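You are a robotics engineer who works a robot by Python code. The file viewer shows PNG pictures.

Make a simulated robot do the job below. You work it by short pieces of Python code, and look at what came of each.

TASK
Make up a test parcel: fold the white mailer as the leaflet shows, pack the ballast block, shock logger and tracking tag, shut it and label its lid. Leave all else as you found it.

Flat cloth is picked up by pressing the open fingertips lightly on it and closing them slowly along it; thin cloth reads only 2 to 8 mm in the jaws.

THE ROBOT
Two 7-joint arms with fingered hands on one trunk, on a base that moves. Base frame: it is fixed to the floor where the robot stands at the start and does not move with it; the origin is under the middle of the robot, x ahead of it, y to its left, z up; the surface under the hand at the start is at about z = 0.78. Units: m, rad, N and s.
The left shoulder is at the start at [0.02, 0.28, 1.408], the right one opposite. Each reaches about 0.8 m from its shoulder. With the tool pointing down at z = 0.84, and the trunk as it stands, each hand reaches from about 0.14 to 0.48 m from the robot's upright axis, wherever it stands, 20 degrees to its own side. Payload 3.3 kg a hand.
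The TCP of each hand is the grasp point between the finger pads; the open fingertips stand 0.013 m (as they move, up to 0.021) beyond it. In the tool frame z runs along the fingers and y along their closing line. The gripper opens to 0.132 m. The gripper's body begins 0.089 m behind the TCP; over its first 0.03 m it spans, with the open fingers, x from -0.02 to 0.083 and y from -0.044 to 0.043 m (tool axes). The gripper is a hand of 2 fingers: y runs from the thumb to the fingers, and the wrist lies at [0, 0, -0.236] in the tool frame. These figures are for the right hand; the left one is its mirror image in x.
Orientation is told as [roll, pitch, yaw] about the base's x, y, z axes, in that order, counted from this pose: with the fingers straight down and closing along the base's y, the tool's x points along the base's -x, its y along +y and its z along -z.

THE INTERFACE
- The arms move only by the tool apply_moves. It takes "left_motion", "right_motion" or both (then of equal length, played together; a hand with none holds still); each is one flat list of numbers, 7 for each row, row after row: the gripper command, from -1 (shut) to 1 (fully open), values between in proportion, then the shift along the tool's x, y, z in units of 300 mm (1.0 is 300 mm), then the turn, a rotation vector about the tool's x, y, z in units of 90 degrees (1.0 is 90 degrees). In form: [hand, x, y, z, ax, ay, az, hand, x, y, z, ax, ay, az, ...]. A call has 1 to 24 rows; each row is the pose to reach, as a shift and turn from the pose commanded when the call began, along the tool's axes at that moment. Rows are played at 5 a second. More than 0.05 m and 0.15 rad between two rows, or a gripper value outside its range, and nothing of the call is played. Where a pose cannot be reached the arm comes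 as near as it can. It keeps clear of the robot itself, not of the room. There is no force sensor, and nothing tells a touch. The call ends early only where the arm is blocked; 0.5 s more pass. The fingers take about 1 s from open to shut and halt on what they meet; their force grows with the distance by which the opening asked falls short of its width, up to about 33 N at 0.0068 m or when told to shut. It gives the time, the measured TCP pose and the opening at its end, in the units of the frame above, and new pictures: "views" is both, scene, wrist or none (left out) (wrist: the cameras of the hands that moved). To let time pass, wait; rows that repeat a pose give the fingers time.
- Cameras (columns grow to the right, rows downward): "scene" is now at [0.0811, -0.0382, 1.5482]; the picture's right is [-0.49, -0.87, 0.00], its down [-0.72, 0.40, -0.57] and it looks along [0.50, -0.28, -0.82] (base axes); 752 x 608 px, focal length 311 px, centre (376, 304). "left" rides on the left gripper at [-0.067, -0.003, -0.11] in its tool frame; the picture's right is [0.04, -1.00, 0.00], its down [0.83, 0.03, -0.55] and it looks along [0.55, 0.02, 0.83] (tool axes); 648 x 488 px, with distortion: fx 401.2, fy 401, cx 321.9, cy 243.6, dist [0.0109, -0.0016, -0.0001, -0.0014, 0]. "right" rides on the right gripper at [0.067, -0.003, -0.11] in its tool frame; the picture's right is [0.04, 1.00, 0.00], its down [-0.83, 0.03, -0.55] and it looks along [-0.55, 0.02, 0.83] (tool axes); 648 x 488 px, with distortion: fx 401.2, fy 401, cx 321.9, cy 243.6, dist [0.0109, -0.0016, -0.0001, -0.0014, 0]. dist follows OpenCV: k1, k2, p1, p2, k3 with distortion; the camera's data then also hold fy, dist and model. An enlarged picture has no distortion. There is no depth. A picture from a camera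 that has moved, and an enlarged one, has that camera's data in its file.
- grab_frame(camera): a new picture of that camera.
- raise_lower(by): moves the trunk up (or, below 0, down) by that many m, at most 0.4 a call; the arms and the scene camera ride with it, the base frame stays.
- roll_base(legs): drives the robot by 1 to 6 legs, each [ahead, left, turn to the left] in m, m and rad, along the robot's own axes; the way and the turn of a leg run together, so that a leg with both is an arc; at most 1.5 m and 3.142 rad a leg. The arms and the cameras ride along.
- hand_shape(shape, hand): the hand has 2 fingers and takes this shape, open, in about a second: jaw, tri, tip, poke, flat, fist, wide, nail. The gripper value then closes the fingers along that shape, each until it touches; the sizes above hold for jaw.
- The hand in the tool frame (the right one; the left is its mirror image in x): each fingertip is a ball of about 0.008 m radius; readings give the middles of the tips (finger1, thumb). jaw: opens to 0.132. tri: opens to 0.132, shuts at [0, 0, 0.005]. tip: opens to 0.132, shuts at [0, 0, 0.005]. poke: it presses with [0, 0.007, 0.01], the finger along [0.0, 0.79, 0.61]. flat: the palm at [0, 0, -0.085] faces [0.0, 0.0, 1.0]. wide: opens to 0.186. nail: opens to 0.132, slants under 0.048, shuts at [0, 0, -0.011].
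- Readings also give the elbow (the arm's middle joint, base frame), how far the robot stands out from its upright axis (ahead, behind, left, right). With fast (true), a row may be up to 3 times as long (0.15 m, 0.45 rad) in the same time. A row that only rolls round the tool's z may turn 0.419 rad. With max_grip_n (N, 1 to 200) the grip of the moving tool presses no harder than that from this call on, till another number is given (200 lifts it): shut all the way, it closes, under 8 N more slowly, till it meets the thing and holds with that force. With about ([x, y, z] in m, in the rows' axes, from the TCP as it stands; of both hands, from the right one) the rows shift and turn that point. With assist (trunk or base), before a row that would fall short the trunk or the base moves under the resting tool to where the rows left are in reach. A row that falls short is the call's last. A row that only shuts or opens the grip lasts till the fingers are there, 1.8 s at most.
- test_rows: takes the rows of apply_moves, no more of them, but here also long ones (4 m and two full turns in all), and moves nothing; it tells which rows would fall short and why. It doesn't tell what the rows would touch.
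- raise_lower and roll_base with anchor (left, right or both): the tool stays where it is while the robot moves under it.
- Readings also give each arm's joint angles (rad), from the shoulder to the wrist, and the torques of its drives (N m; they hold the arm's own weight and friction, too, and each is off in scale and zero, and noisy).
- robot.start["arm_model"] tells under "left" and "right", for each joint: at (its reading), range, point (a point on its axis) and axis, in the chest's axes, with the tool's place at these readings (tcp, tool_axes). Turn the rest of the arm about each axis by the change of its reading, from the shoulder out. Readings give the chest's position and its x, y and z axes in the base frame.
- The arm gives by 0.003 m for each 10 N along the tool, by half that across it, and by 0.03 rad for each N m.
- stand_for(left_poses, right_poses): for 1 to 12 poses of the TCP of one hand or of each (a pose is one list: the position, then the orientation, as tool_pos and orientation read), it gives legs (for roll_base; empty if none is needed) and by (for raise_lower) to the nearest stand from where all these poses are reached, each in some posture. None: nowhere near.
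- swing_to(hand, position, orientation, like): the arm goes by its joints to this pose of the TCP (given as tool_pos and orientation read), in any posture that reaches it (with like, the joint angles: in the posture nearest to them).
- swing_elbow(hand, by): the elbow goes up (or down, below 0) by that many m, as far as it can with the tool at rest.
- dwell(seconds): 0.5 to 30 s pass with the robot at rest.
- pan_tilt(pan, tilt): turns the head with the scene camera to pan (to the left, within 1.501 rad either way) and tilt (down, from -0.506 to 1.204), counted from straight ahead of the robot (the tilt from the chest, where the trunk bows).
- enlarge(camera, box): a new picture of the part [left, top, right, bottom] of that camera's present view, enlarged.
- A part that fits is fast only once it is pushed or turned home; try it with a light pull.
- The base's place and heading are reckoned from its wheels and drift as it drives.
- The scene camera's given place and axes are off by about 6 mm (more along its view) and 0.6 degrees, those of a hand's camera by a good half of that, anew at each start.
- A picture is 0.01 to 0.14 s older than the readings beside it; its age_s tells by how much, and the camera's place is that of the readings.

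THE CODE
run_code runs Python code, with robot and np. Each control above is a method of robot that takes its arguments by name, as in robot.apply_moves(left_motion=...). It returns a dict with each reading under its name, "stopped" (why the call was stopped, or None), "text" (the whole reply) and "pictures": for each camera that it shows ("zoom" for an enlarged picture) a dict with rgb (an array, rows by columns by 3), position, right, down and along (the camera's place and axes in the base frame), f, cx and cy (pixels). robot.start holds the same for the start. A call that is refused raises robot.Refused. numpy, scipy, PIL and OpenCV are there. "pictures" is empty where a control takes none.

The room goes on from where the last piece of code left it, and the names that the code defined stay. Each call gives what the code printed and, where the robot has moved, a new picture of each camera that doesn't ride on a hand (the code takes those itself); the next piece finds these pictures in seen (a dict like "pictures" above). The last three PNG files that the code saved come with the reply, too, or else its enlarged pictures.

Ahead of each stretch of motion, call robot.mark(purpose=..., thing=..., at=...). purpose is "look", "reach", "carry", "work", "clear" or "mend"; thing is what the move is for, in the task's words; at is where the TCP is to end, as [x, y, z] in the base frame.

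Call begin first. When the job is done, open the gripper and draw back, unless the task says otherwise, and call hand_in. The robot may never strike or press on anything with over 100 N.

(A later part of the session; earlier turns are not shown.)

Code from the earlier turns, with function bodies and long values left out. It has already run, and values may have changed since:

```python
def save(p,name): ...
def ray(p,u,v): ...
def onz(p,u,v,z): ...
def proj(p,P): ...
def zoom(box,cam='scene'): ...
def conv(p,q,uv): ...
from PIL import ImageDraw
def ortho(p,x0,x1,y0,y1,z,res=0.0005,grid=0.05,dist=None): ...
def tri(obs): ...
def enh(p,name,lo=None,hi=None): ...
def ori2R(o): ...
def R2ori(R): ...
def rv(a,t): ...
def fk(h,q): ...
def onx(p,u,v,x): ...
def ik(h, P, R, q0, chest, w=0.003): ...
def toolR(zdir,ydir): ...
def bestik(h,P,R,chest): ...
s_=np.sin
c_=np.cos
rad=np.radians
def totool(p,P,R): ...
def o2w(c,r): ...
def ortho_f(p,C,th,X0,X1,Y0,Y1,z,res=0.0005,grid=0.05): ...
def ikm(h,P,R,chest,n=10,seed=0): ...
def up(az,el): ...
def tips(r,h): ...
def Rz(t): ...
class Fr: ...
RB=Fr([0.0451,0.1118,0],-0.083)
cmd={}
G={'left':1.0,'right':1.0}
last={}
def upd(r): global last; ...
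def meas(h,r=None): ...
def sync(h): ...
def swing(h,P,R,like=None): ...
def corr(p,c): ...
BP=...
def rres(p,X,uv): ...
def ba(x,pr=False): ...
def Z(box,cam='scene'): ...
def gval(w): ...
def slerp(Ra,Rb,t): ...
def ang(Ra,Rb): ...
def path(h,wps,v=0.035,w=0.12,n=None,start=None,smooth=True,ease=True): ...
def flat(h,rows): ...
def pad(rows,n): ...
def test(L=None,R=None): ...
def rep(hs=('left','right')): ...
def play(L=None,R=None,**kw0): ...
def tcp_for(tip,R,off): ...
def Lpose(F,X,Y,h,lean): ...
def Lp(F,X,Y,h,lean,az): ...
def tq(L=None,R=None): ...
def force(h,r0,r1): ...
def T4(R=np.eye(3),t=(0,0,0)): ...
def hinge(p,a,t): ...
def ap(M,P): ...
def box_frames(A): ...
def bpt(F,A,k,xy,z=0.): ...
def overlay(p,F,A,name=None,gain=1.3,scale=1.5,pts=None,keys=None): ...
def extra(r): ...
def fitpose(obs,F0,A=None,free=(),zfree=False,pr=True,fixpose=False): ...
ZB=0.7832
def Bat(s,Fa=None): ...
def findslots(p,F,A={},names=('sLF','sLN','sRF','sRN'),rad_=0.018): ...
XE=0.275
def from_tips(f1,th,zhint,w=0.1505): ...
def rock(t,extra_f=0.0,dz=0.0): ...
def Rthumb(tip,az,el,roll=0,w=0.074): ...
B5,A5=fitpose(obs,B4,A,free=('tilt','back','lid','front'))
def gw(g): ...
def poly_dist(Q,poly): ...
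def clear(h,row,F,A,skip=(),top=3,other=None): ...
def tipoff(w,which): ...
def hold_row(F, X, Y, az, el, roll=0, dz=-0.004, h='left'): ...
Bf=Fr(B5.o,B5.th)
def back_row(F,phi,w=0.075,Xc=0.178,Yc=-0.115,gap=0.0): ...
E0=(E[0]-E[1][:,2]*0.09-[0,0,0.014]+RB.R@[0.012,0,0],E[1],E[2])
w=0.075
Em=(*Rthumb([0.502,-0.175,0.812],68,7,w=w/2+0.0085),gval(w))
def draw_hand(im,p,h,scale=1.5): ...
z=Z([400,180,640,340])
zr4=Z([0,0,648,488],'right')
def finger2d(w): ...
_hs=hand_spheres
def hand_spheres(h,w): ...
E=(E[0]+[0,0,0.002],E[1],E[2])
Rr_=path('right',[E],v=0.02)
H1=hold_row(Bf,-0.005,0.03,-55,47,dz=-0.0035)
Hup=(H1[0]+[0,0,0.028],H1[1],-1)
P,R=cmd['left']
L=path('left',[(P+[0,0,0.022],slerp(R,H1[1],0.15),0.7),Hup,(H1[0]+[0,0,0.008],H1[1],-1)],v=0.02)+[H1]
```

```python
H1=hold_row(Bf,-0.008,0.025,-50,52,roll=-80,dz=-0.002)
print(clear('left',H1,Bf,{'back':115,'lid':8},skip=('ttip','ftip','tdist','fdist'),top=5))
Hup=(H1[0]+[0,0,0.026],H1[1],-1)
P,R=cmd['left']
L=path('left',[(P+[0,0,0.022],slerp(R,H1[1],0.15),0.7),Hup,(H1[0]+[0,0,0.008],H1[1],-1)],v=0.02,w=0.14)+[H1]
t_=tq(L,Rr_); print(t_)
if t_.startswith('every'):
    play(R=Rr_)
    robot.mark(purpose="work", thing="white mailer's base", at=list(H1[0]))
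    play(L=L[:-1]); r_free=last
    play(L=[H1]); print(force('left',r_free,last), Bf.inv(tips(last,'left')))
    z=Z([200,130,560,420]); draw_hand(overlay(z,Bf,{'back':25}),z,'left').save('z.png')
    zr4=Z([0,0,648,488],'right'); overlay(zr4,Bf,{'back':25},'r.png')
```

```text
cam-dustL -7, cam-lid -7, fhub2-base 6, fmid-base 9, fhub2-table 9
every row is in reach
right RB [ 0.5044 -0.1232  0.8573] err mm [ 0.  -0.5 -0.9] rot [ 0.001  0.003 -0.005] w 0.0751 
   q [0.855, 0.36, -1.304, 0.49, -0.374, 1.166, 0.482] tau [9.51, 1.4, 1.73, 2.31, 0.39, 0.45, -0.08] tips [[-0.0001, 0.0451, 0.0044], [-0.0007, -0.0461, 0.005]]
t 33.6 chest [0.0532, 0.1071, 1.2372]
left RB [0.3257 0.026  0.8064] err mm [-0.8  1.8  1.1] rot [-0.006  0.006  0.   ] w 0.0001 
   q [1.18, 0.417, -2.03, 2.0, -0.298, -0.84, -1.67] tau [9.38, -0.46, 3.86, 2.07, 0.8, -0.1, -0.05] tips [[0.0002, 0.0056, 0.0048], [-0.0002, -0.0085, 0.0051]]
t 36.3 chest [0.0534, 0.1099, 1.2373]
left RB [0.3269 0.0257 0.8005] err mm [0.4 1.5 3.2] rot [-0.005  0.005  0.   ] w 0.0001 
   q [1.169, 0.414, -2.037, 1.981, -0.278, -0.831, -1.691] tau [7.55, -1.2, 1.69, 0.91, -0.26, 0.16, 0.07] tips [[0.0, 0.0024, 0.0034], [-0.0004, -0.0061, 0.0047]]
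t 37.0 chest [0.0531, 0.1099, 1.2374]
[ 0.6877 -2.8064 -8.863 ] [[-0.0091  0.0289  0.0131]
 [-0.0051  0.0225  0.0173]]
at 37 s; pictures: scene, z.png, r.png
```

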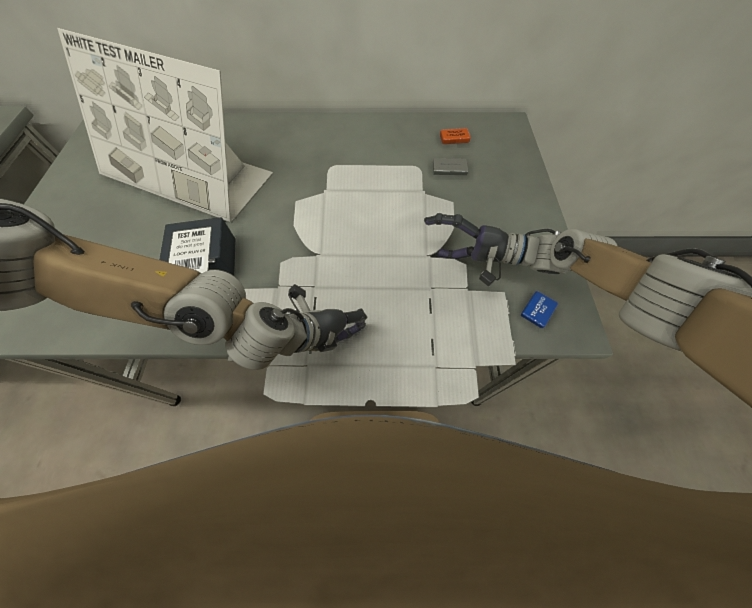

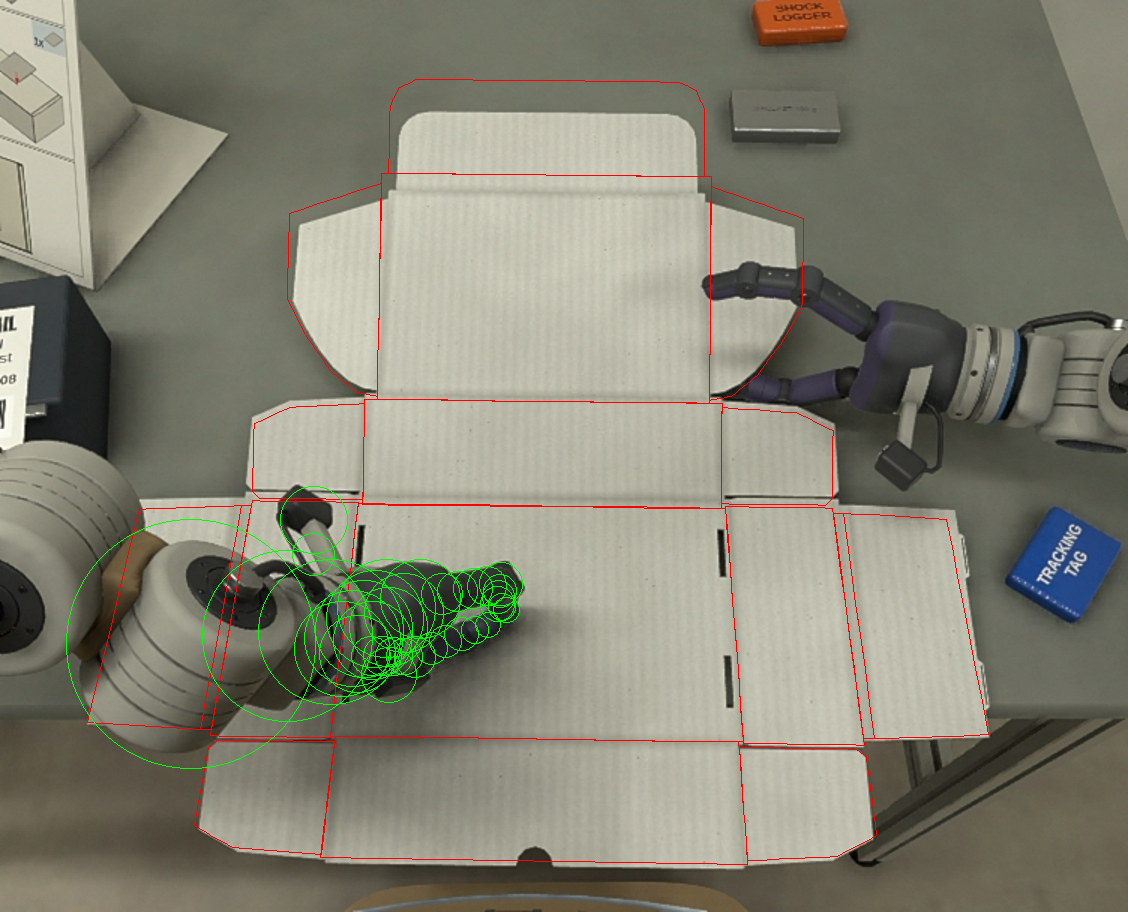

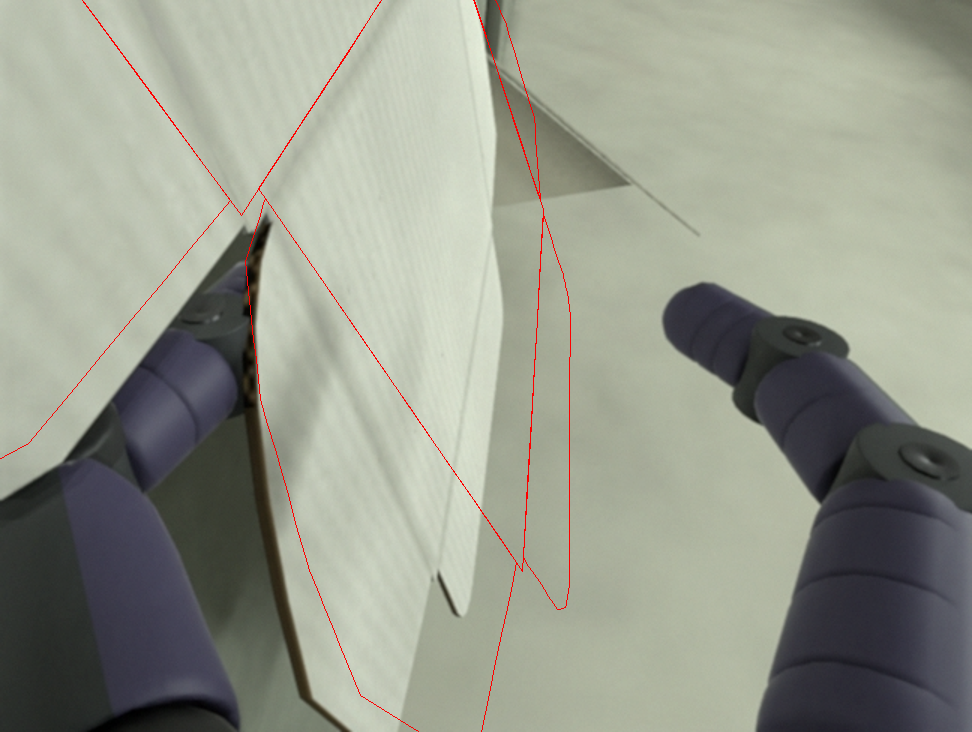

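```python
A={'tilt':2,'px':XE-0.3358,'back':20,'lid':-3}
obs=[(z,'base',BP['p3'],(955,511),1.5),(z,'base',BP['p4'],(989,735),1.5),(z,'base',BP['p2'],(88,722),1.5),(z,'base',BP['p1'],(143,500),1.5),(z,'dustR',BP['dR'],(795,227),1.5),(z,'dustL',BP['dL'],(299,224),1.5),(z,'base',BP['sRN'],(729,682),1.5),(z,'base',BP['sRF'],(721,553),1.5),(z,'feR',BP['eR'],(876,835),1.5),(z,'feL',BP['eL'],(197,827),1.5),(z,'beR',(0.137,-0.2),(835,424),1.5),(z,'beL',(0.137,0.2),(252,417),1.5),
(zr4,'back',(0.155,-0.1235),(247,230),1.5),(zr4,'dustR',(0.225,-0.179),(312,696),1.5),(zr4,'lid',(0.314,-0.115),(436,578),1.5)]
B6,A6=fitpose(obs,Bf,A,free=('tilt','back','lid','front'))
zz=Z([310,285,390,350]); enh(zz,'z1.png')
zl4=Z([0,0,648,488],'left'); overlay(zl4,B6,A6,'l.png')
```

```text
pose RB [ 0.3369 -0.004   0.7832] th deg -1.18 {'tilt': np.float64(3.6), 'back': np.float64(15.7), 'lid': np.float64(-6.0), 'front': np.float64(1.3)} res mm [2.1 0.5 1.3 5.3 2.2 1.2 1.8 0.5 0.3 1.  0.1 1.5 2.  2.  2.1]
at 37 s; pictures: z1.png, l.png
```

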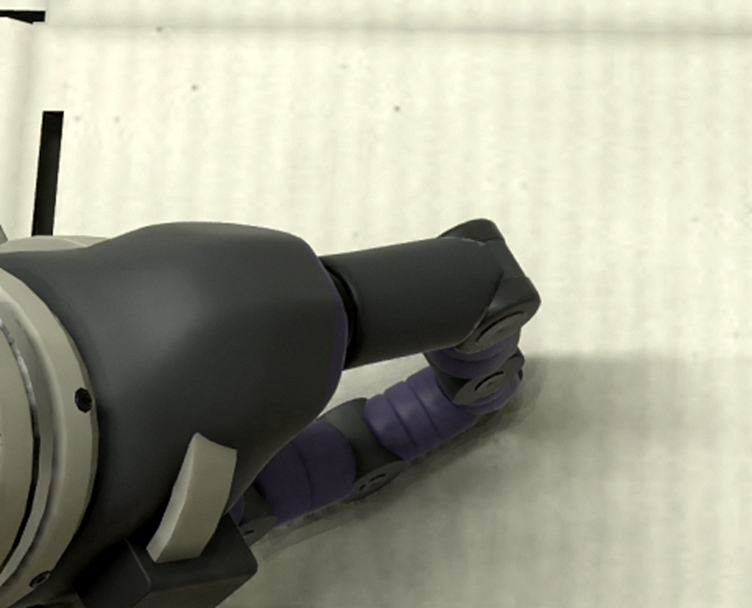

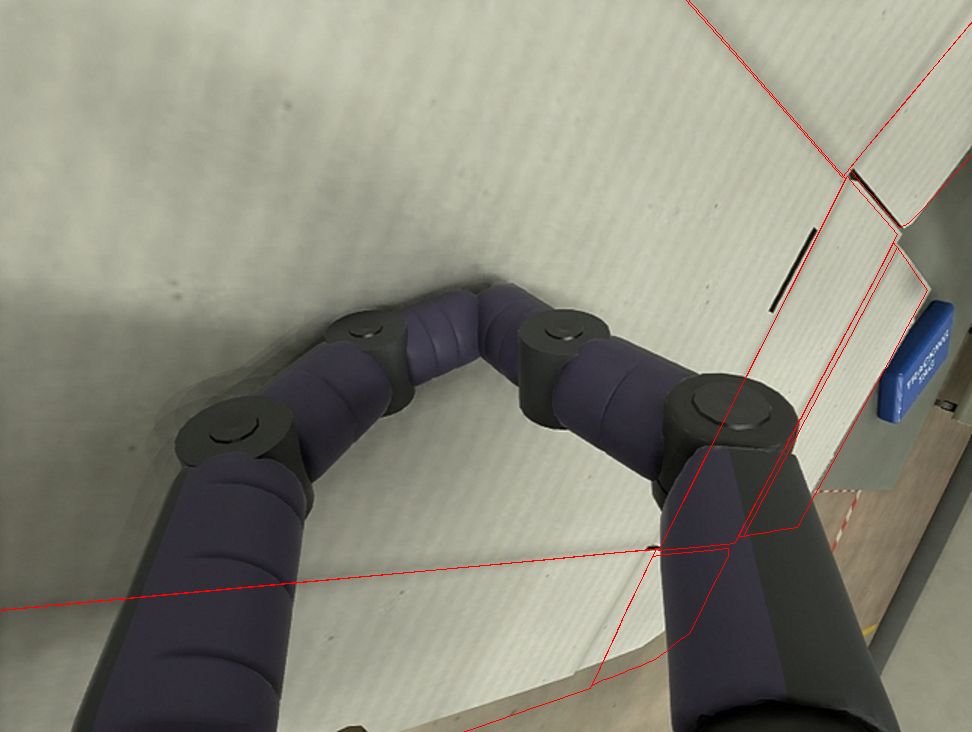

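```python
def finger2d(w):
    yb=w/2+0.0075; a3=rad(np.interp(w,[0,0.075,0.132],[-35,-15,11]))
    ball=np.array([yb,0.005]); h2=ball-0.022*np.array([s_(a3),c_(a3)]); b=np.array([0.03,-0.0895])
    dv=h2-b; D=min(np.linalg.norm(dv),0.0829); a=np.arctan2(dv[0],dv[1])+np.arccos((0.05**2+D*D-0.033**2)/(2*0.05*D))
    return b,b+0.05*np.array([s_(a),c_(a)]),h2,ball
Bf=Fr(B6.o,B6.th)
H2=hold_row(Bf,-0.005,0.023,-30,62,roll=-88,dz=-0.0035)
for ph in(105,115,125): print(ph,clear('left',H2,Bf,{'back':ph,'lid':8},skip=('ttip','ftip','tdist','fdist'),top=5))
L=path('left',[H2],n=5)
Rr_=[cmd['right']+(G['right'],)]*2+[back_row(Bf,p) for p in (26,31,38,45,52,59,66,73,80,86,90)]
t_=tq(L,Rr_); print(t_)
if t_.startswith('every'):
    robot.mark(purpose="work", thing="white mailer's back wall", at=list(Rr_[-1][0]))
    play(L=L,R=Rr_); print(force('left',r_free,last), Bf.inv(tips(last,'left')))
    z=Z([180,100,580,423]); overlay(z,Bf,{'back':90},'z.png')
    zr4=Z([0,0,648,488],'right'); overlay(zr4,Bf,{'back':90},'r.png')
```

```text
105 fhub2-base 3, fhub2-table 6, fmid-base 10, fmid-table 12, fhub1-base 17
115 wrist-tuck -9, fhub2-base 3, fhub2-table 6, cam-lid 7, cam-dustL 8
125 wrist-tuck -48, flange-tuck -30, flange-lid -29, cam-lid -19, cam-dustL -14
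every row is in reach
Traceback (most recent call last):
  File "code40", line 15, in <module>
    play(L=L,R=Rr_); print(force('left',r_free,last), Bf.inv(tips(last,'left')))
    ~~~~^^^^^^^^^^^
  File "code21", line 47, in play
    r=upd(robot.apply_moves(**kw)); ex=extra(r)
          ~~~~~~~~~~~~~~~~~^^^^^^
Refused: row 5 steps farther than a row can; nothing moved
at 37 s; pictures: scene
```

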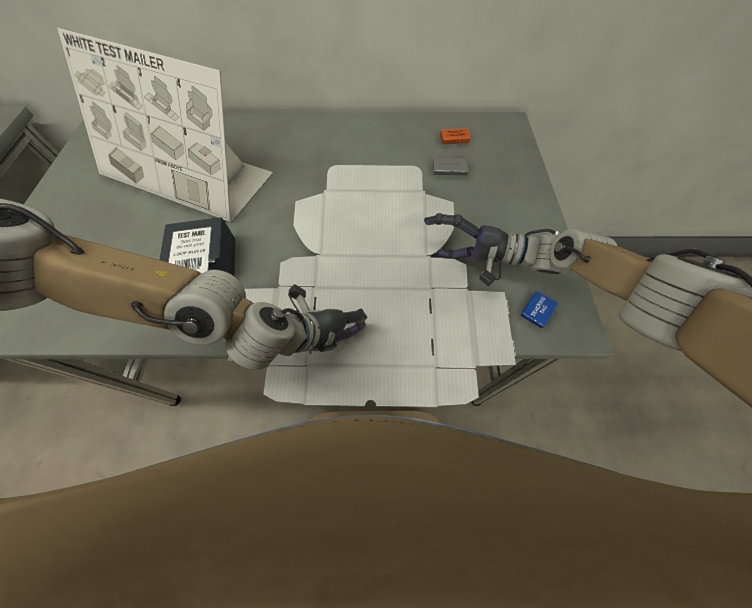

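```python
def fine(L=None,R=None,vm=0.047,wm=0.142):
    D={h:r for h,r in(('left',L),('right',R)) if r}; n=max(len(r) for r in D.values())
    D={h:[cmd[h]+(G[h],)]+pad(r,n) for h,r in D.items()}; O={h:[] for h in D}
    for i in range(n):
        k=max(int(np.ceil(max(np.linalg.norm(r[i][0]-r[i+1][0])/vm,ang(r[i][1],r[i+1][1])/wm,1e-6))) for r in D.values())
        for h,r in D.items():
            for j in range(1,k+1):
                u=j/k; O[h].append((r[i][0]+(r[i+1][0]-r[i][0])*u,slerp(r[i][1],r[i+1][1],u),r[i][2]+(r[i+1][2]-r[i][2])*u))
    return O.get('left'),O.get('right')
def go(L=None,R=None,**kw):
    L,R=fine(L,R); t_=tq(L,R)
    if not t_.startswith('every'): raise RuntimeError(t_)
    return play(L,R,**kw)
H2=hold_row(Bf,-0.005,0.023,-28,59,roll=-88,dz=-0.003)
L=path('left',[H2],n=5)
Rr_=[cmd['right']+(G['right'],)]*2+[back_row(Bf,p) for p in (26,31,36,41,47,53,59,65,71,77,83,88,90)]
robot.mark(purpose="work", thing="white mailer's back wall", at=list(Rr_[-1][0]))
go(L,Rr_); print(force('left',r_free,last), Bf.inv(tips(last,'left')))
z=Z([180,100,580,423]); overlay(z,Bf,{'back':90},'z.png')
zr4=Z([0,0,648,488],'right'); overlay(zr4,Bf,{'back':90},'r.png')
```

```text
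left RB [0.3281 0.0204 0.7982] err mm [-1.9  0.1  2.3] rot [-0.01   0.005  0.002] w 0.0001 
   q [0.984, 0.197, -1.651, 1.866, -1.107, -1.086, -0.777] tau [9.55, -1.48, 3.5, 1.13, 0.25, -0.42, -0.03] tips [[0.0, 0.0024, 0.0034], [-0.0004, -0.0061, 0.0047]]
right RB [ 0.3805 -0.1208  0.8883] err mm [-0.7  1.5  1.1] rot [ 0.004  0.002 -0.006] w 0.073 
   q [1.112, 0.84, -1.866, 1.503, -0.03, 0.716, -0.513] tau [7.86, 0.63, 3.1, 3.27, 0.7, 0.79, -0.07] tips [[-0.0001, 0.0451, 0.0044], [-0.0003, -0.0453, 0.005]]
t 40.5 chest [0.0532, 0.1088, 1.2377]
[ 1.2265 -0.5936 -1.6652] [[-0.0095  0.0244  0.0108]
 [-0.0024  0.0208  0.0141]]
at 41 s; pictures: scene, z.png, r.png
```

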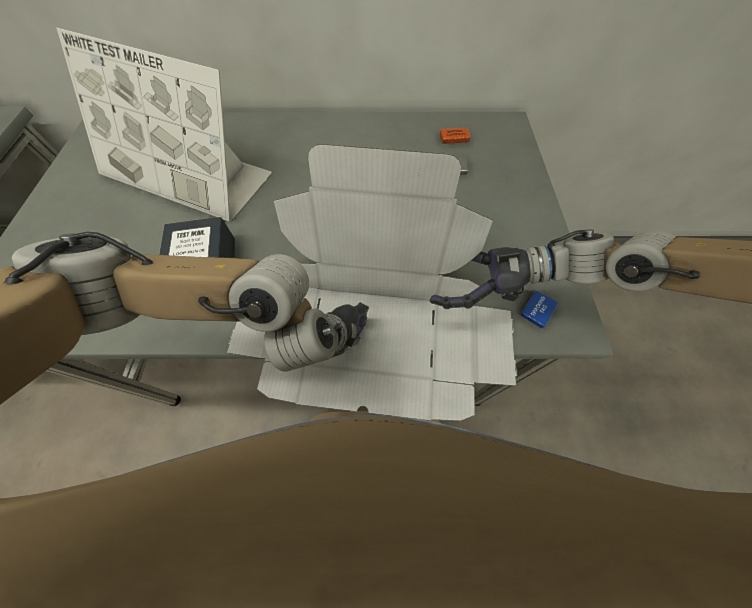

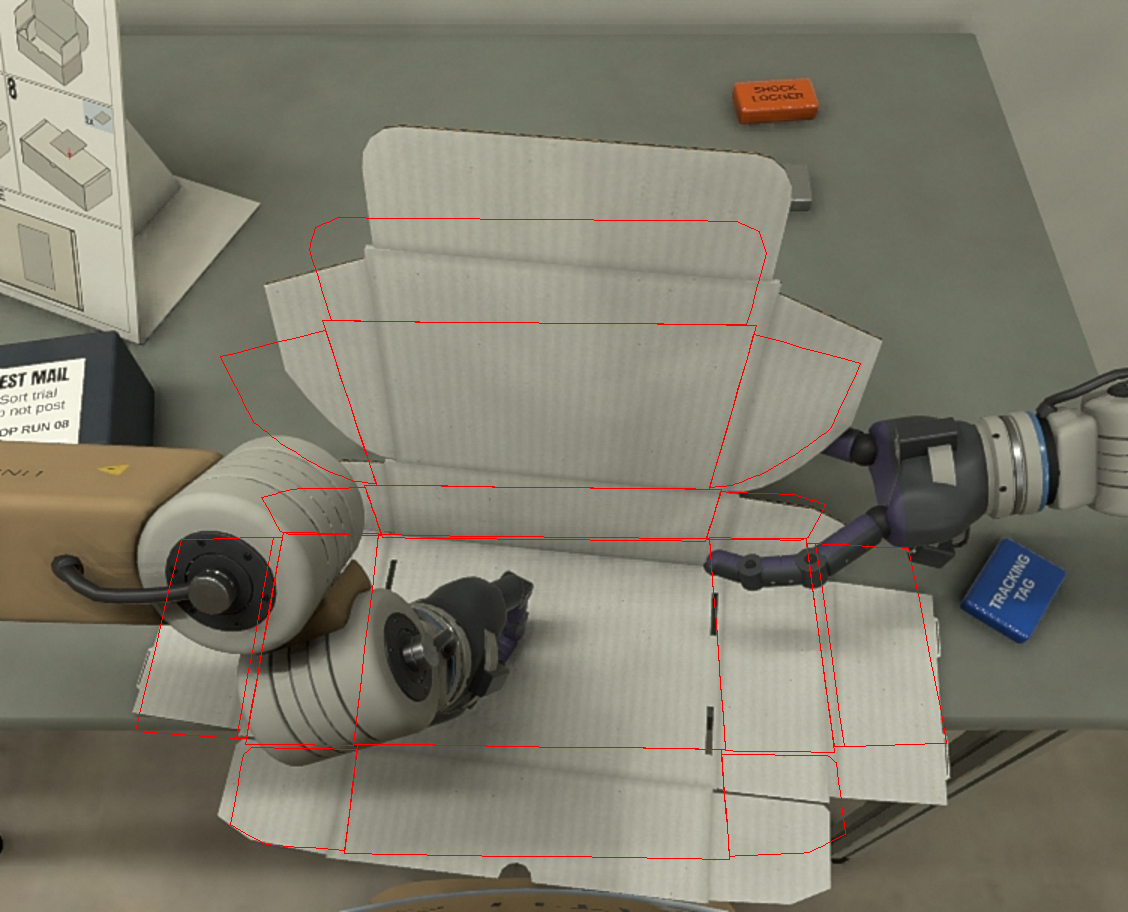

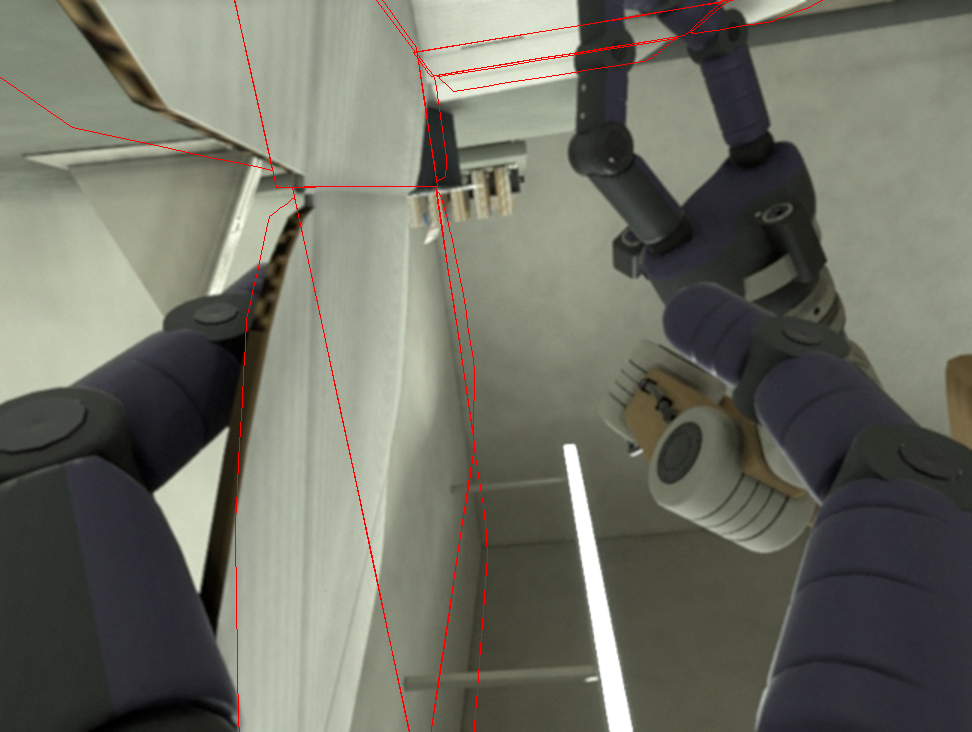

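```python
A={'back':78,'lid':0}
obs=[(z,'base',BP['p3'],(932,596),1.5),(z,'base',BP['p4'],(946,804),1.5),(z,'base',BP['p2'],(134,711),1.5),(z,'dustR',BP['dR'],(881,340),1.5),(z,'dustL',BP['dL'],(264,286),1.5),(z,'base',BP['sRN'],(709,731),1.5),(z,'base',BP['sRF'],(714,614),1.5),(z,'feR',BP['eR'],(830,889),1.5),(z,'feL',BP['eL'],(218,816),1.5),(z,'lid',(0.314,0.115),(366,247),1.5),(z,'lid',(0.314,-0.115),(781,281),1.5),(z,'back',(0.155,0.1235),(385,461),1.5),
(zr4,'back',(0.155,-0.1235),(304,177),1.5),(zr4,'beR',(0.149,-0.175),(163,100),1.5)]
B7,A7=fitpose(obs,Bf,A,free=('back','lid','dustR'))
print(B7.inv(tips(last,'left')), ap(np.linalg.inv(box_frames(A7)['back']),B7.inv(tips(last,'right'))))
zl4=Z([0,0,648,488],'left'); overlay(zl4,B7,A7,'l.png')
```

```text
pose RB [ 0.3237 -0.0054  0.7833] th deg -7.0 {'back': np.float64(75.9), 'lid': np.float64(-2.8), 'dustR': np.float64(0.9)} res mm [2.5 1.1 0.7 2.7 4.2 1.3 1.2 1.9 2.8 2.8 3.6 4.  1.6 2.9]
[[0.001  0.0263 0.0107]
 [0.0084 0.0234 0.014 ]] [[ 0.178  -0.1052  0.0807]
 [ 0.1843 -0.101  -0.0094]]
at 41 s; pictures: l.png
```

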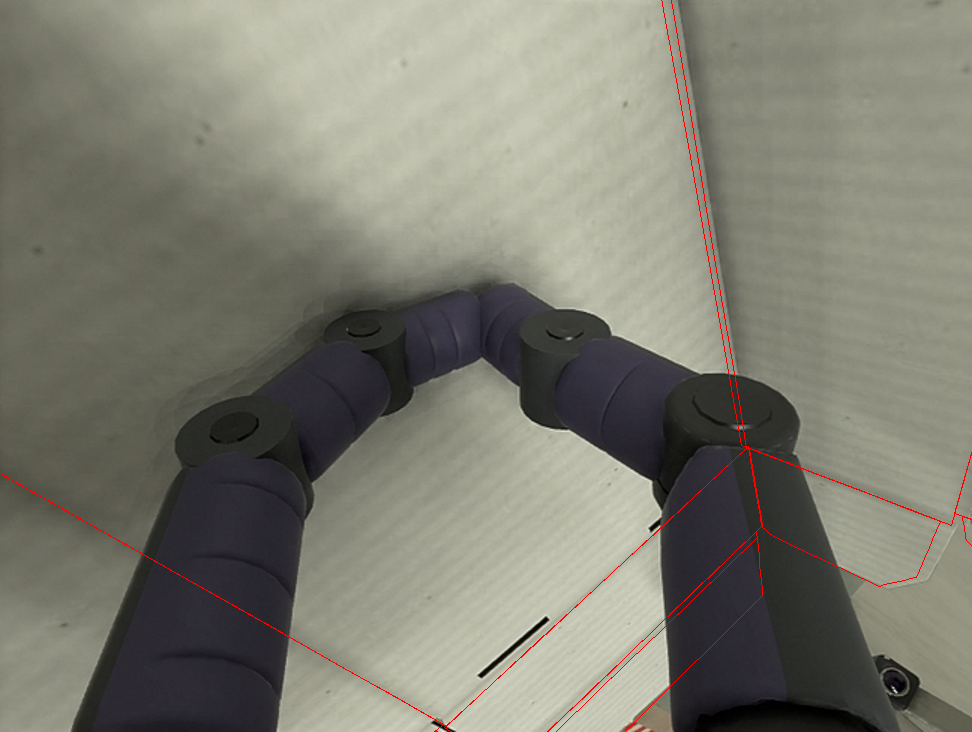

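```python
_bf=box_frames
def box_frames(A):
    M=_bf(A); r_=A.get('roll',0.)
    if r_: 
        Q=hinge([0,0.1265 if r_>0 else -0.1265,-0.003],[-1,0,0],r_); M={k:Q@v for k,v in M.items()}
    return M
A=dict(A7,px=XE-0.324,roll=0.5)
B7,A7=fitpose(obs,B7,A,free=('back','lid','dustR','tilt','roll'))
print(B7.inv(tips(last,'left')))
```

```text
pose RB [ 0.323  -0.0054  0.7833] th deg -6.93 {'back': np.float64(73.3), 'lid': np.float64(-0.1), 'dustR': np.float64(0.6), 'tilt': np.float64(1.8), 'roll': np.float64(-0.2)} res mm [0.8 0.8 0.8 0.3 1.9 0.8 0.6 0.7 1.3 0.9 1.7 1.5 2.9 1.6]
[[0.0017 0.0263 0.0107]
 [0.0092 0.0235 0.014 ]]
at 41 s; pictures: none, as the robot has not moved
```

```python
Bf=Fr([B7.o[0],B7.o[1],ZB],B7.th)
P,R=cmd['left']; H3=(P-[0,0,0.0055],R,-1)
r_a=last
for ph in(100,108,114): print(ph,clear('left',H3,Bf,{'back':ph,'lid':3},skip=('ttip','ftip','tdist','fdist','fhub2','fmid'),top=3),'|',clear('right',back_row(Bf,ph,Yc=-0.108),Bf,{'back':ph,'lid':3},skip=('ttip','tdist'),top=4,other=H3))
L=[(P-[0,0,0.003],R,-1),H3]
Rr_=[cmd['right']+(G['right'],)]*2+[back_row(Bf,p,Yc=-0.106) for p in (78,84,90,96,102,107,110)]
robot.mark(purpose="work", thing="white mailer's back wall", at=list(Rr_[-1][0]))
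go(L,Rr_); print(force('left',r_a,last), Bf.inv(tips(last,'left')))
z=Z([180,130,580,453]); overlay(z,Bf,{'back':110},'z.png')
zr4=Z([0,0,648,488],'right'); overlay(zr4,Bf,{'back':110},'r.png')
```

```text
100 fhub1-base 9, fhub1-table 12, thub2-base 18 | tprox-dustR 1, thub2-dustR 4, tmid-dustR 8, palm-dustR 8
108 fhub1-base 9, fhub1-table 12, thub2-base 18 | tprox-dustR -2, thub2-dustR 4, palm-dustR 5, tmid-dustR 8
114 fhub1-base 9, fhub1-table 12, thub2-base 18 | tprox-dustR -3, thub2-dustR 4, palm-dustR 4, tmid-dustR 8
left RB [0.3301 0.0206 0.7945] err mm [0.  0.3 4.1] rot [-0.004  0.007  0.001] w 0.0001 
   q [0.981, 0.197, -1.663, 1.855, -1.079, -1.089, -0.799] tau [7.91, -0.78, 2.4, 0.36, 0.04, 0.13, 0.01] tips [[0.0, 0.0024, 0.0034], [-0.0004, -0.0061, 0.0047]]
right RB [ 0.3231 -0.112   0.8731] err mm [ 0.6 -0.6  0.5] rot [ 0.014  0.005 -0.005] w 0.074 
   q [1.0, 1.004, -1.946, 1.95, 0.143, 0.169, -0.848] tau [5.63, 0.37, 2.59, 7.19, 0.85, 0.93, -0.17] tips [[-0.0001, 0.0451, 0.0044], [-0.0003, -0.0453, 0.005]]
t 43.0 chest [0.0519, 0.1066, 1.2385]
[ 0.1736 -0.6162 -5.463 ] [[0.0037 0.0269 0.0072]
 [0.0111 0.024  0.0104]]
at 43 s; pictures: scene, z.png, r.png
```

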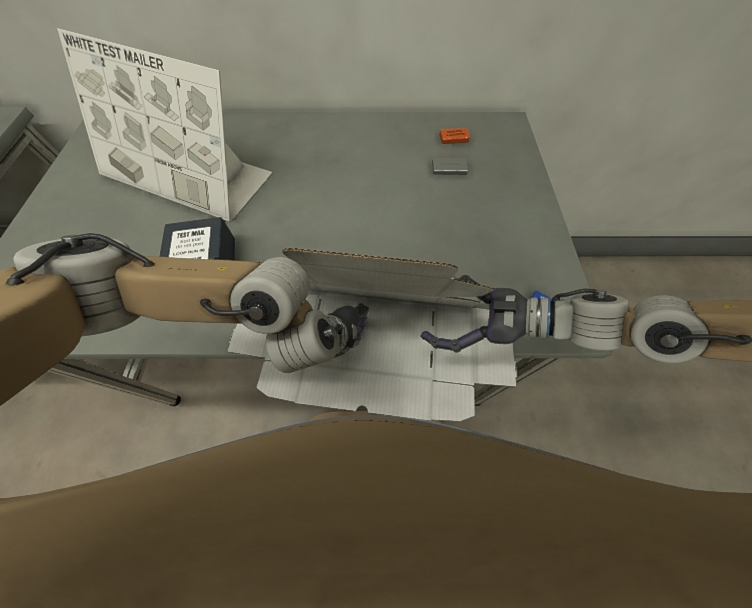

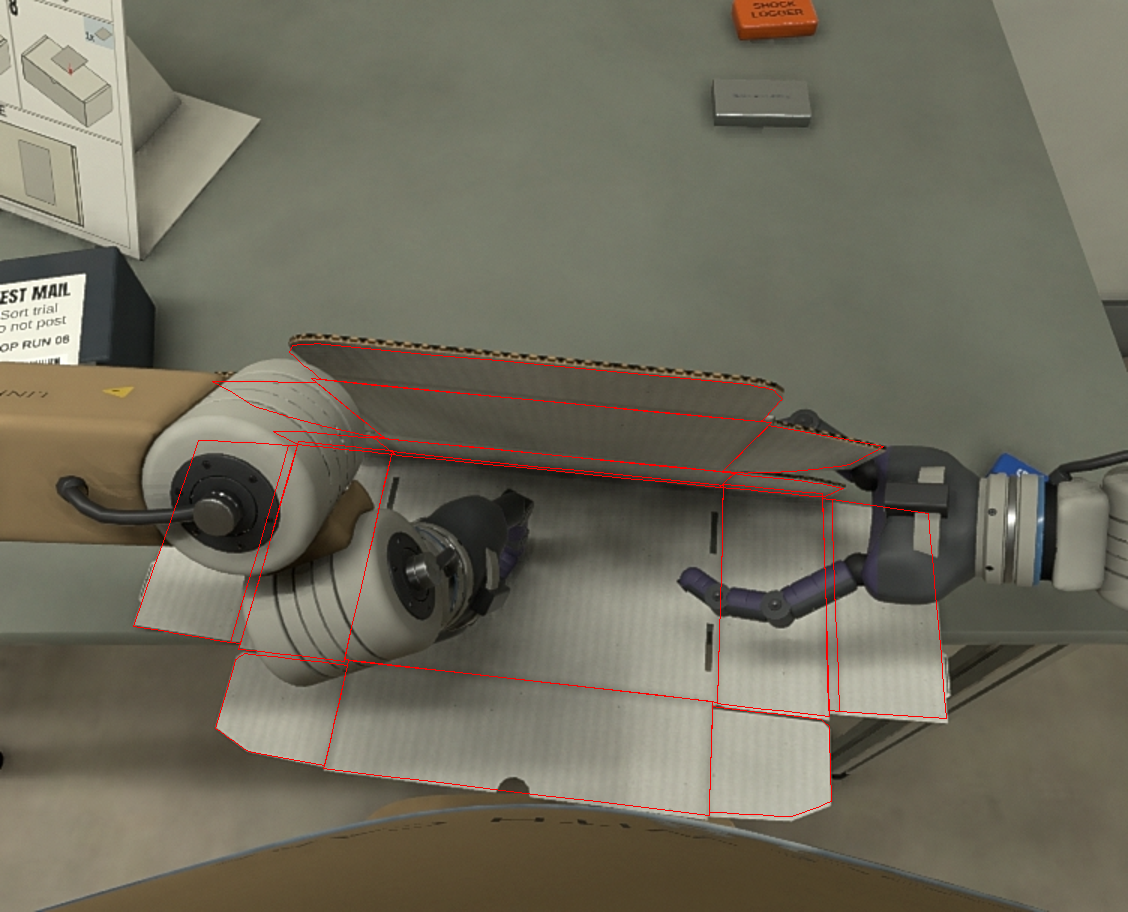

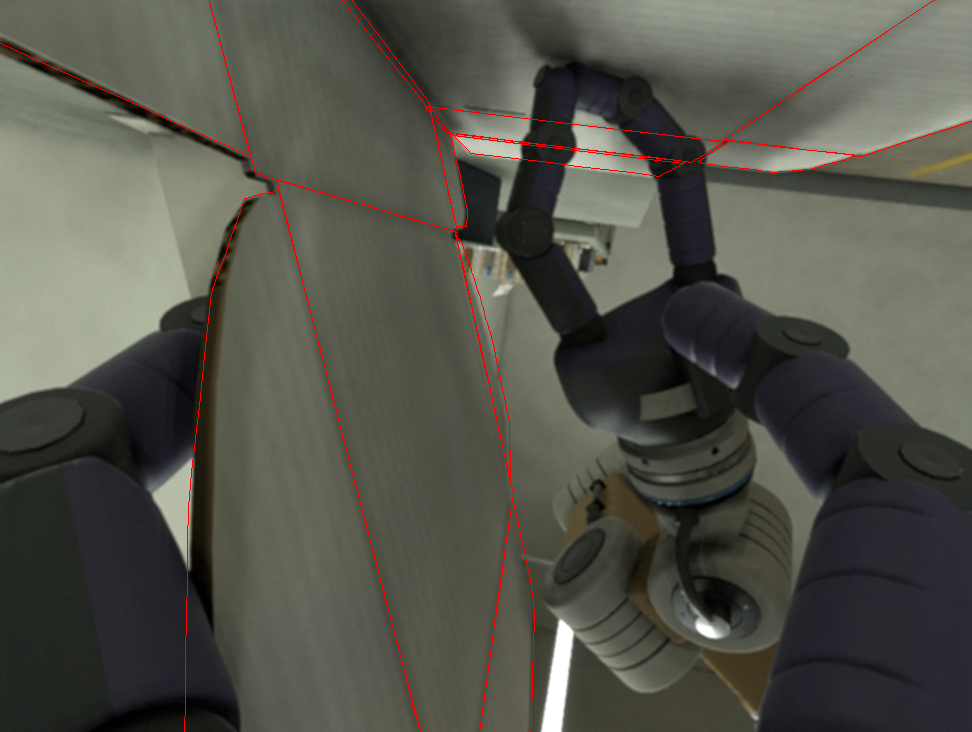

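```python
Rr_=[back_row(Bf,p,Yc=-0.108) for p in (106,100,94,88,85)]
robot.mark(purpose="clear", thing="white mailer's back wall", at=list(Rr_[-1][0]))
go(R=Rr_)
z=Z([180,130,580,453]); overlay(z,Bf,{'back':90},'z.png')
zr4=Z([0,0,648,488],'right'); overlay(zr4,Bf,{'back':90},'r.png')
```

```text
right RB [ 0.3653 -0.1208  0.8896] err mm [0.3 1.3 0.8] rot [ 0.003  0.003 -0.004] w 0.0749 
   q [1.033, 0.904, -1.841, 1.604, 0.044, 0.63, -0.45] tau [7.5, 1.65, 2.73, 3.1, 0.57, 0.39, -0.03] tips [[-0.0001, 0.0451, 0.0044], [0.0001, -0.0462, 0.0051]]
t 45.2 chest [0.0529, 0.1077, 1.2381]
at 45 s; pictures: scene, z.png, r.png
```

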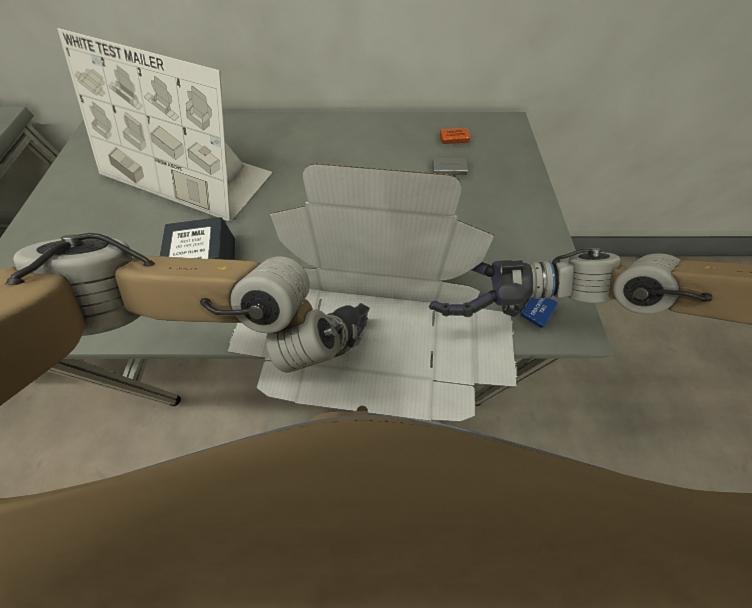

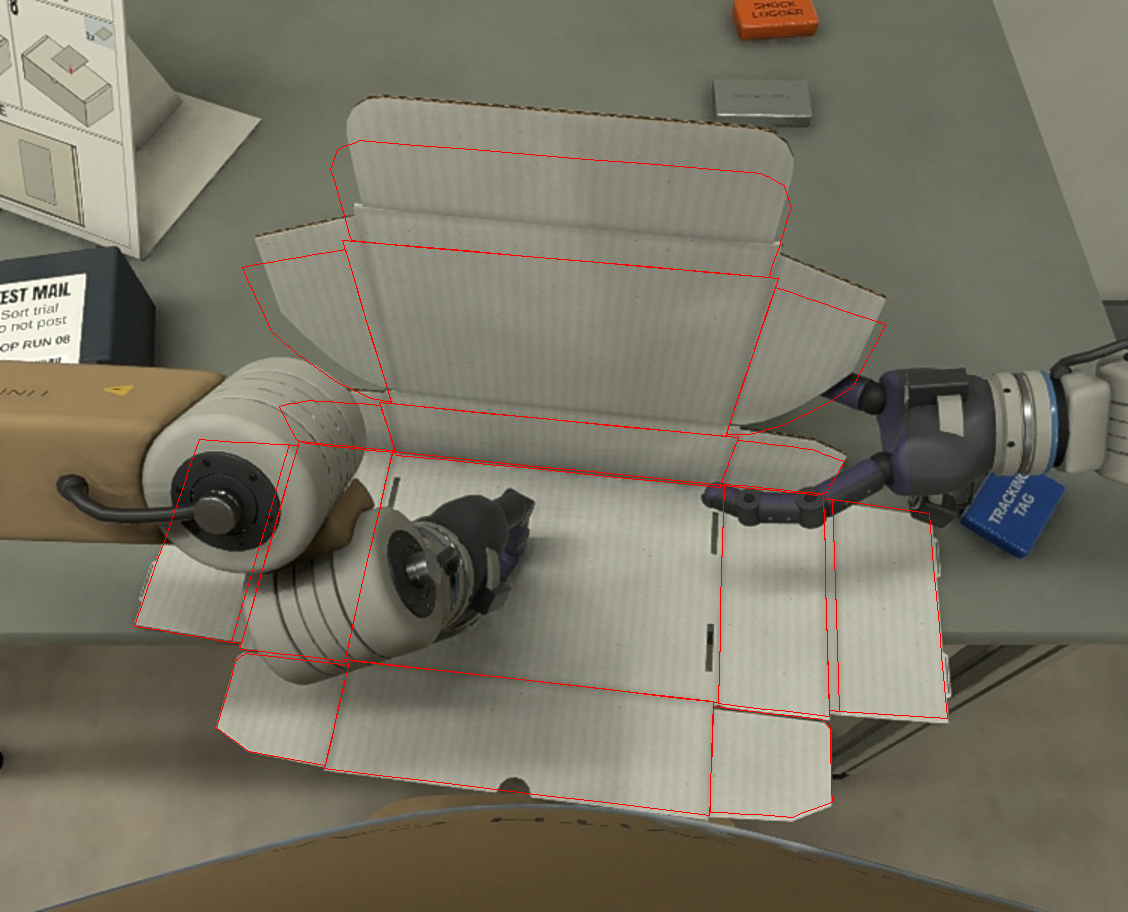

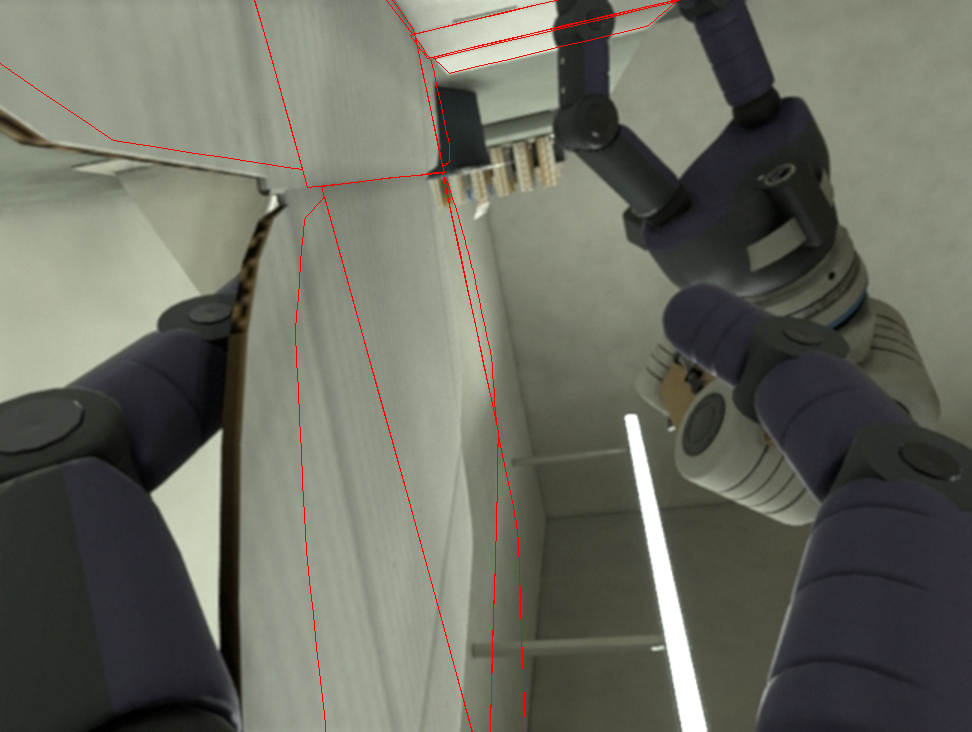

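```python
obs=[(z,'base',BP['p4'],(948,718),1.5),(z,'base',BP['p2'],(135,625),1.5),(z,'dustR',BP['dR'],(884,299),1.5),(z,'dustL',BP['dL'],(255,238),1.5),(z,'base',BP['sRN'],(709,647),1.5),(z,'feR',BP['eR'],(832,802),1.5),(z,'feL',BP['eL'],(217,727),1.5),(z,'lid',(0.314,0.115),(355,206),1.5),(z,'lid',(0.314,-0.115),(782,243),1.5),
(zr4,'back',(0.155,-0.1235),(269,193),1.5)]
B8,A8=fitpose(obs,Bf,{'back':83},free=('back','lid','dustR'))
print(ap(np.linalg.inv(box_frames(A8)['lid']),B8.inv(tips(last,'right'))))
zz=Z([60,120,260,270],'right'); enh(zz,'z1.png')
```

```text
pose RB [ 0.3231 -0.0059  0.7832] th deg -7.11 {'back': np.float64(84.5), 'lid': np.float64(-1.2), 'dustR': np.float64(3.0)} res mm [1.  0.2 0.2 0.  1.6 0.4 0.2 0.1 1.3 0.3]
[[ 0.1908 -0.1027  0.08  ]
 [ 0.1788 -0.106  -0.0105]]
at 45 s; pictures: z1.png
```

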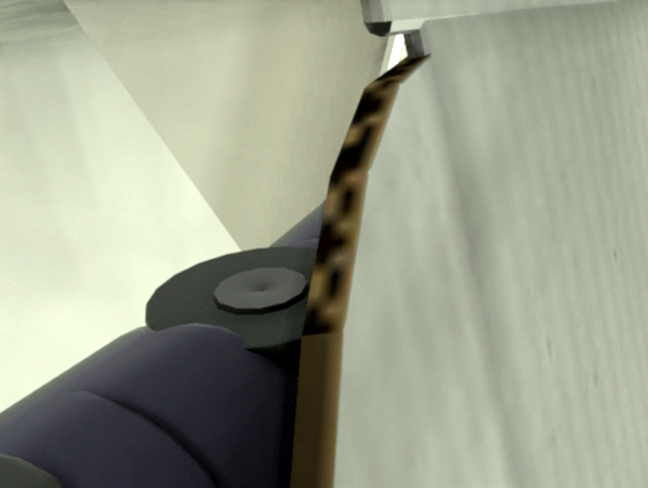

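```python
Rr_=[back_row(Bf,p,Yc=-0.108) for p in (81,76,71,68)]
robot.mark(purpose="clear", thing="white mailer's back wall", at=list(Rr_[-1][0]))
go(R=Rr_)
z=Z([180,110,580,433]); overlay(z,Bf,{'back':75},'z.png')
zr4=Z([0,0,648,488],'right'); overlay(zr4,Bf,{'back':75},'r.png')
```

```text
right RB [ 0.3963 -0.1252  0.8907] err mm [-0.6  1.1 -0.7] rot [ 0.003  0.003 -0.005] w 0.0747 
   q [0.913, 0.799, -1.684, 1.337, 0.061, 0.874, -0.145] tau [7.79, 2.53, 3.15, 2.74, 0.89, 0.44, -0.03] tips [[-0.0001, 0.0451, 0.0044], [0.0004, -0.045, 0.0044]]
t 46.6 chest [0.053, 0.1077, 1.2381]
at 47 s; pictures: scene, z.png, r.png
```

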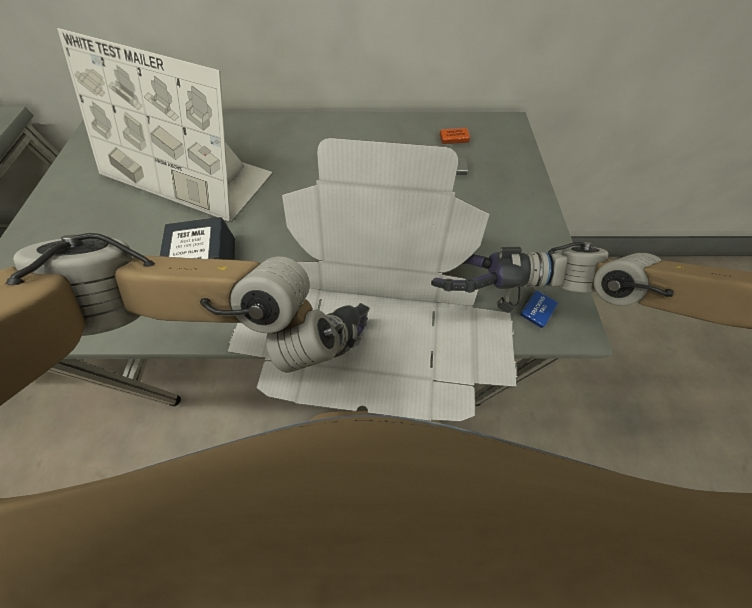

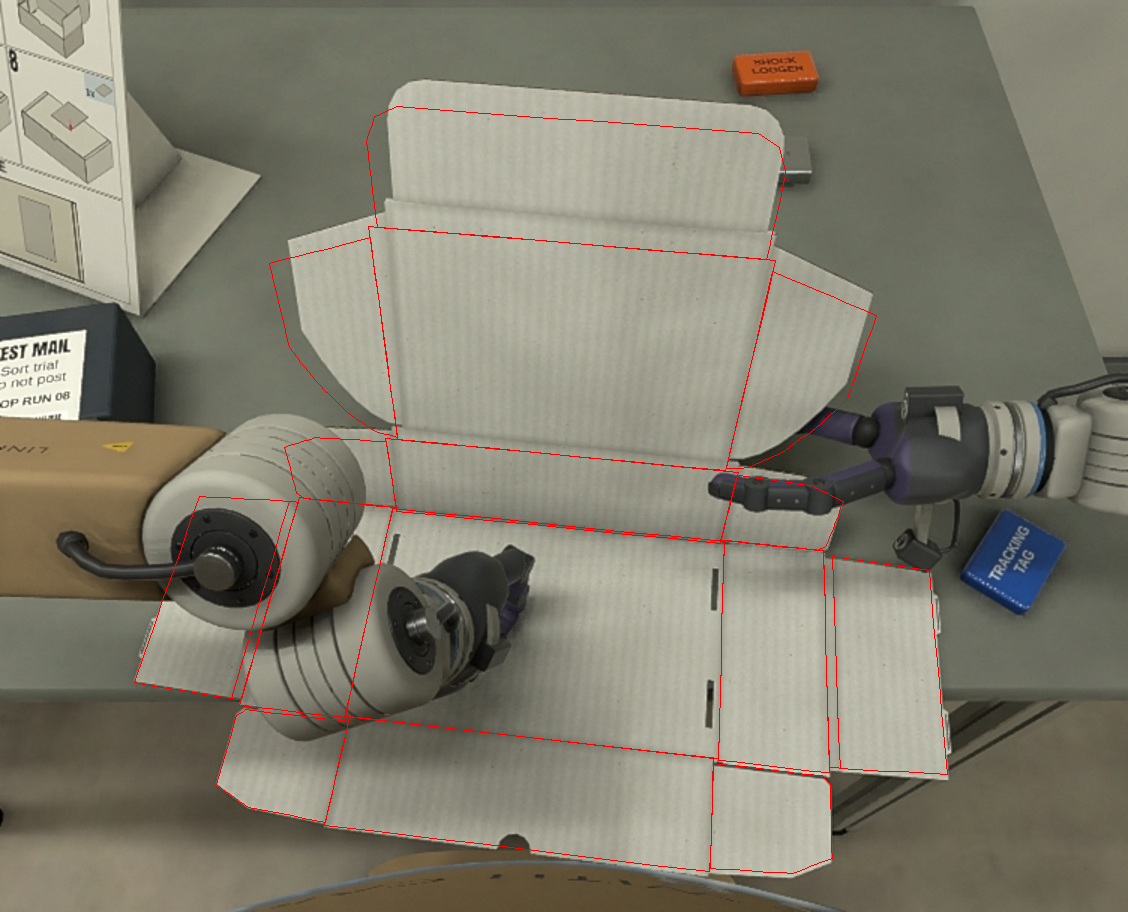

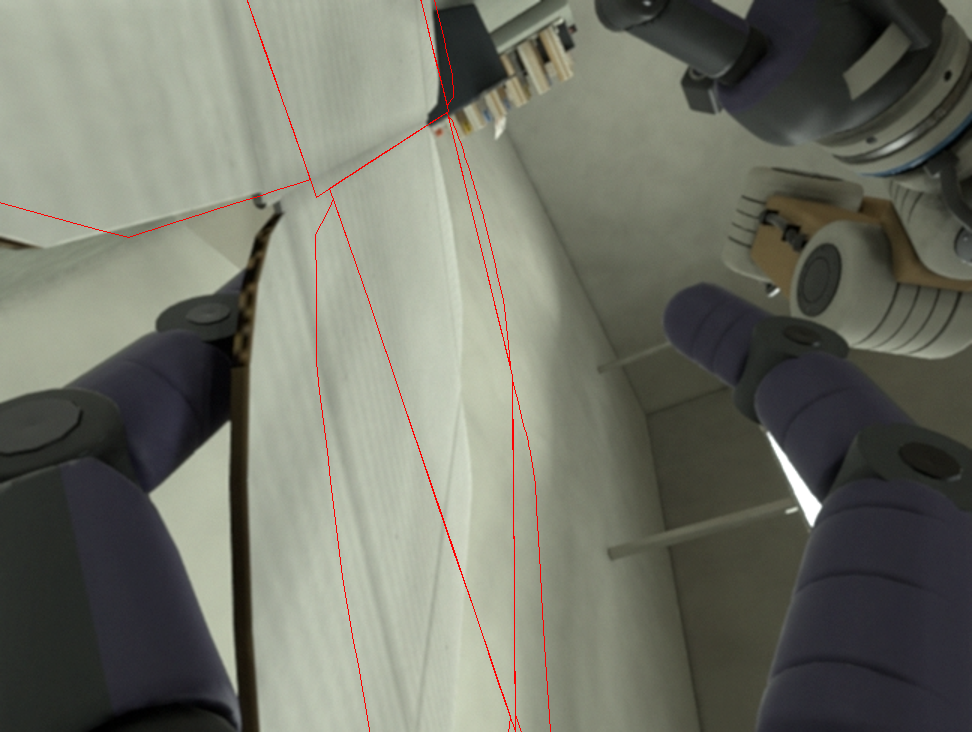

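```python
Rr_=[back_row(Bf,p,Yc=-0.110) for p in (64,59,54,50)]
robot.mark(purpose="look", thing="white mailer's back wall", at=list(Rr_[-1][0]))
go(R=Rr_)
z=Z([180,100,580,423]); overlay(z,Bf,{'back':55},'z.png')
zr4=Z([0,0,648,488],'right'); overlay(zr4,Bf,{'back':55},'r.png')
```

```text
right RB [ 0.4299 -0.1333  0.884 ] err mm [-1.  -0.8 -0.8] rot [ 0.002  0.002 -0.003] w 0.0757 
   q [0.754, 0.674, -1.452, 1.072, 0.042, 1.042, 0.171] tau [7.98, 2.62, 2.65, 2.81, 0.65, 0.38, -0.04] tips [[-0.0001, 0.0451, 0.0044], [-0.0003, -0.0463, 0.0051]]
t 47.7 chest [0.0531, 0.1078, 1.238]
at 48 s; pictures: scene, z.png, r.png
```

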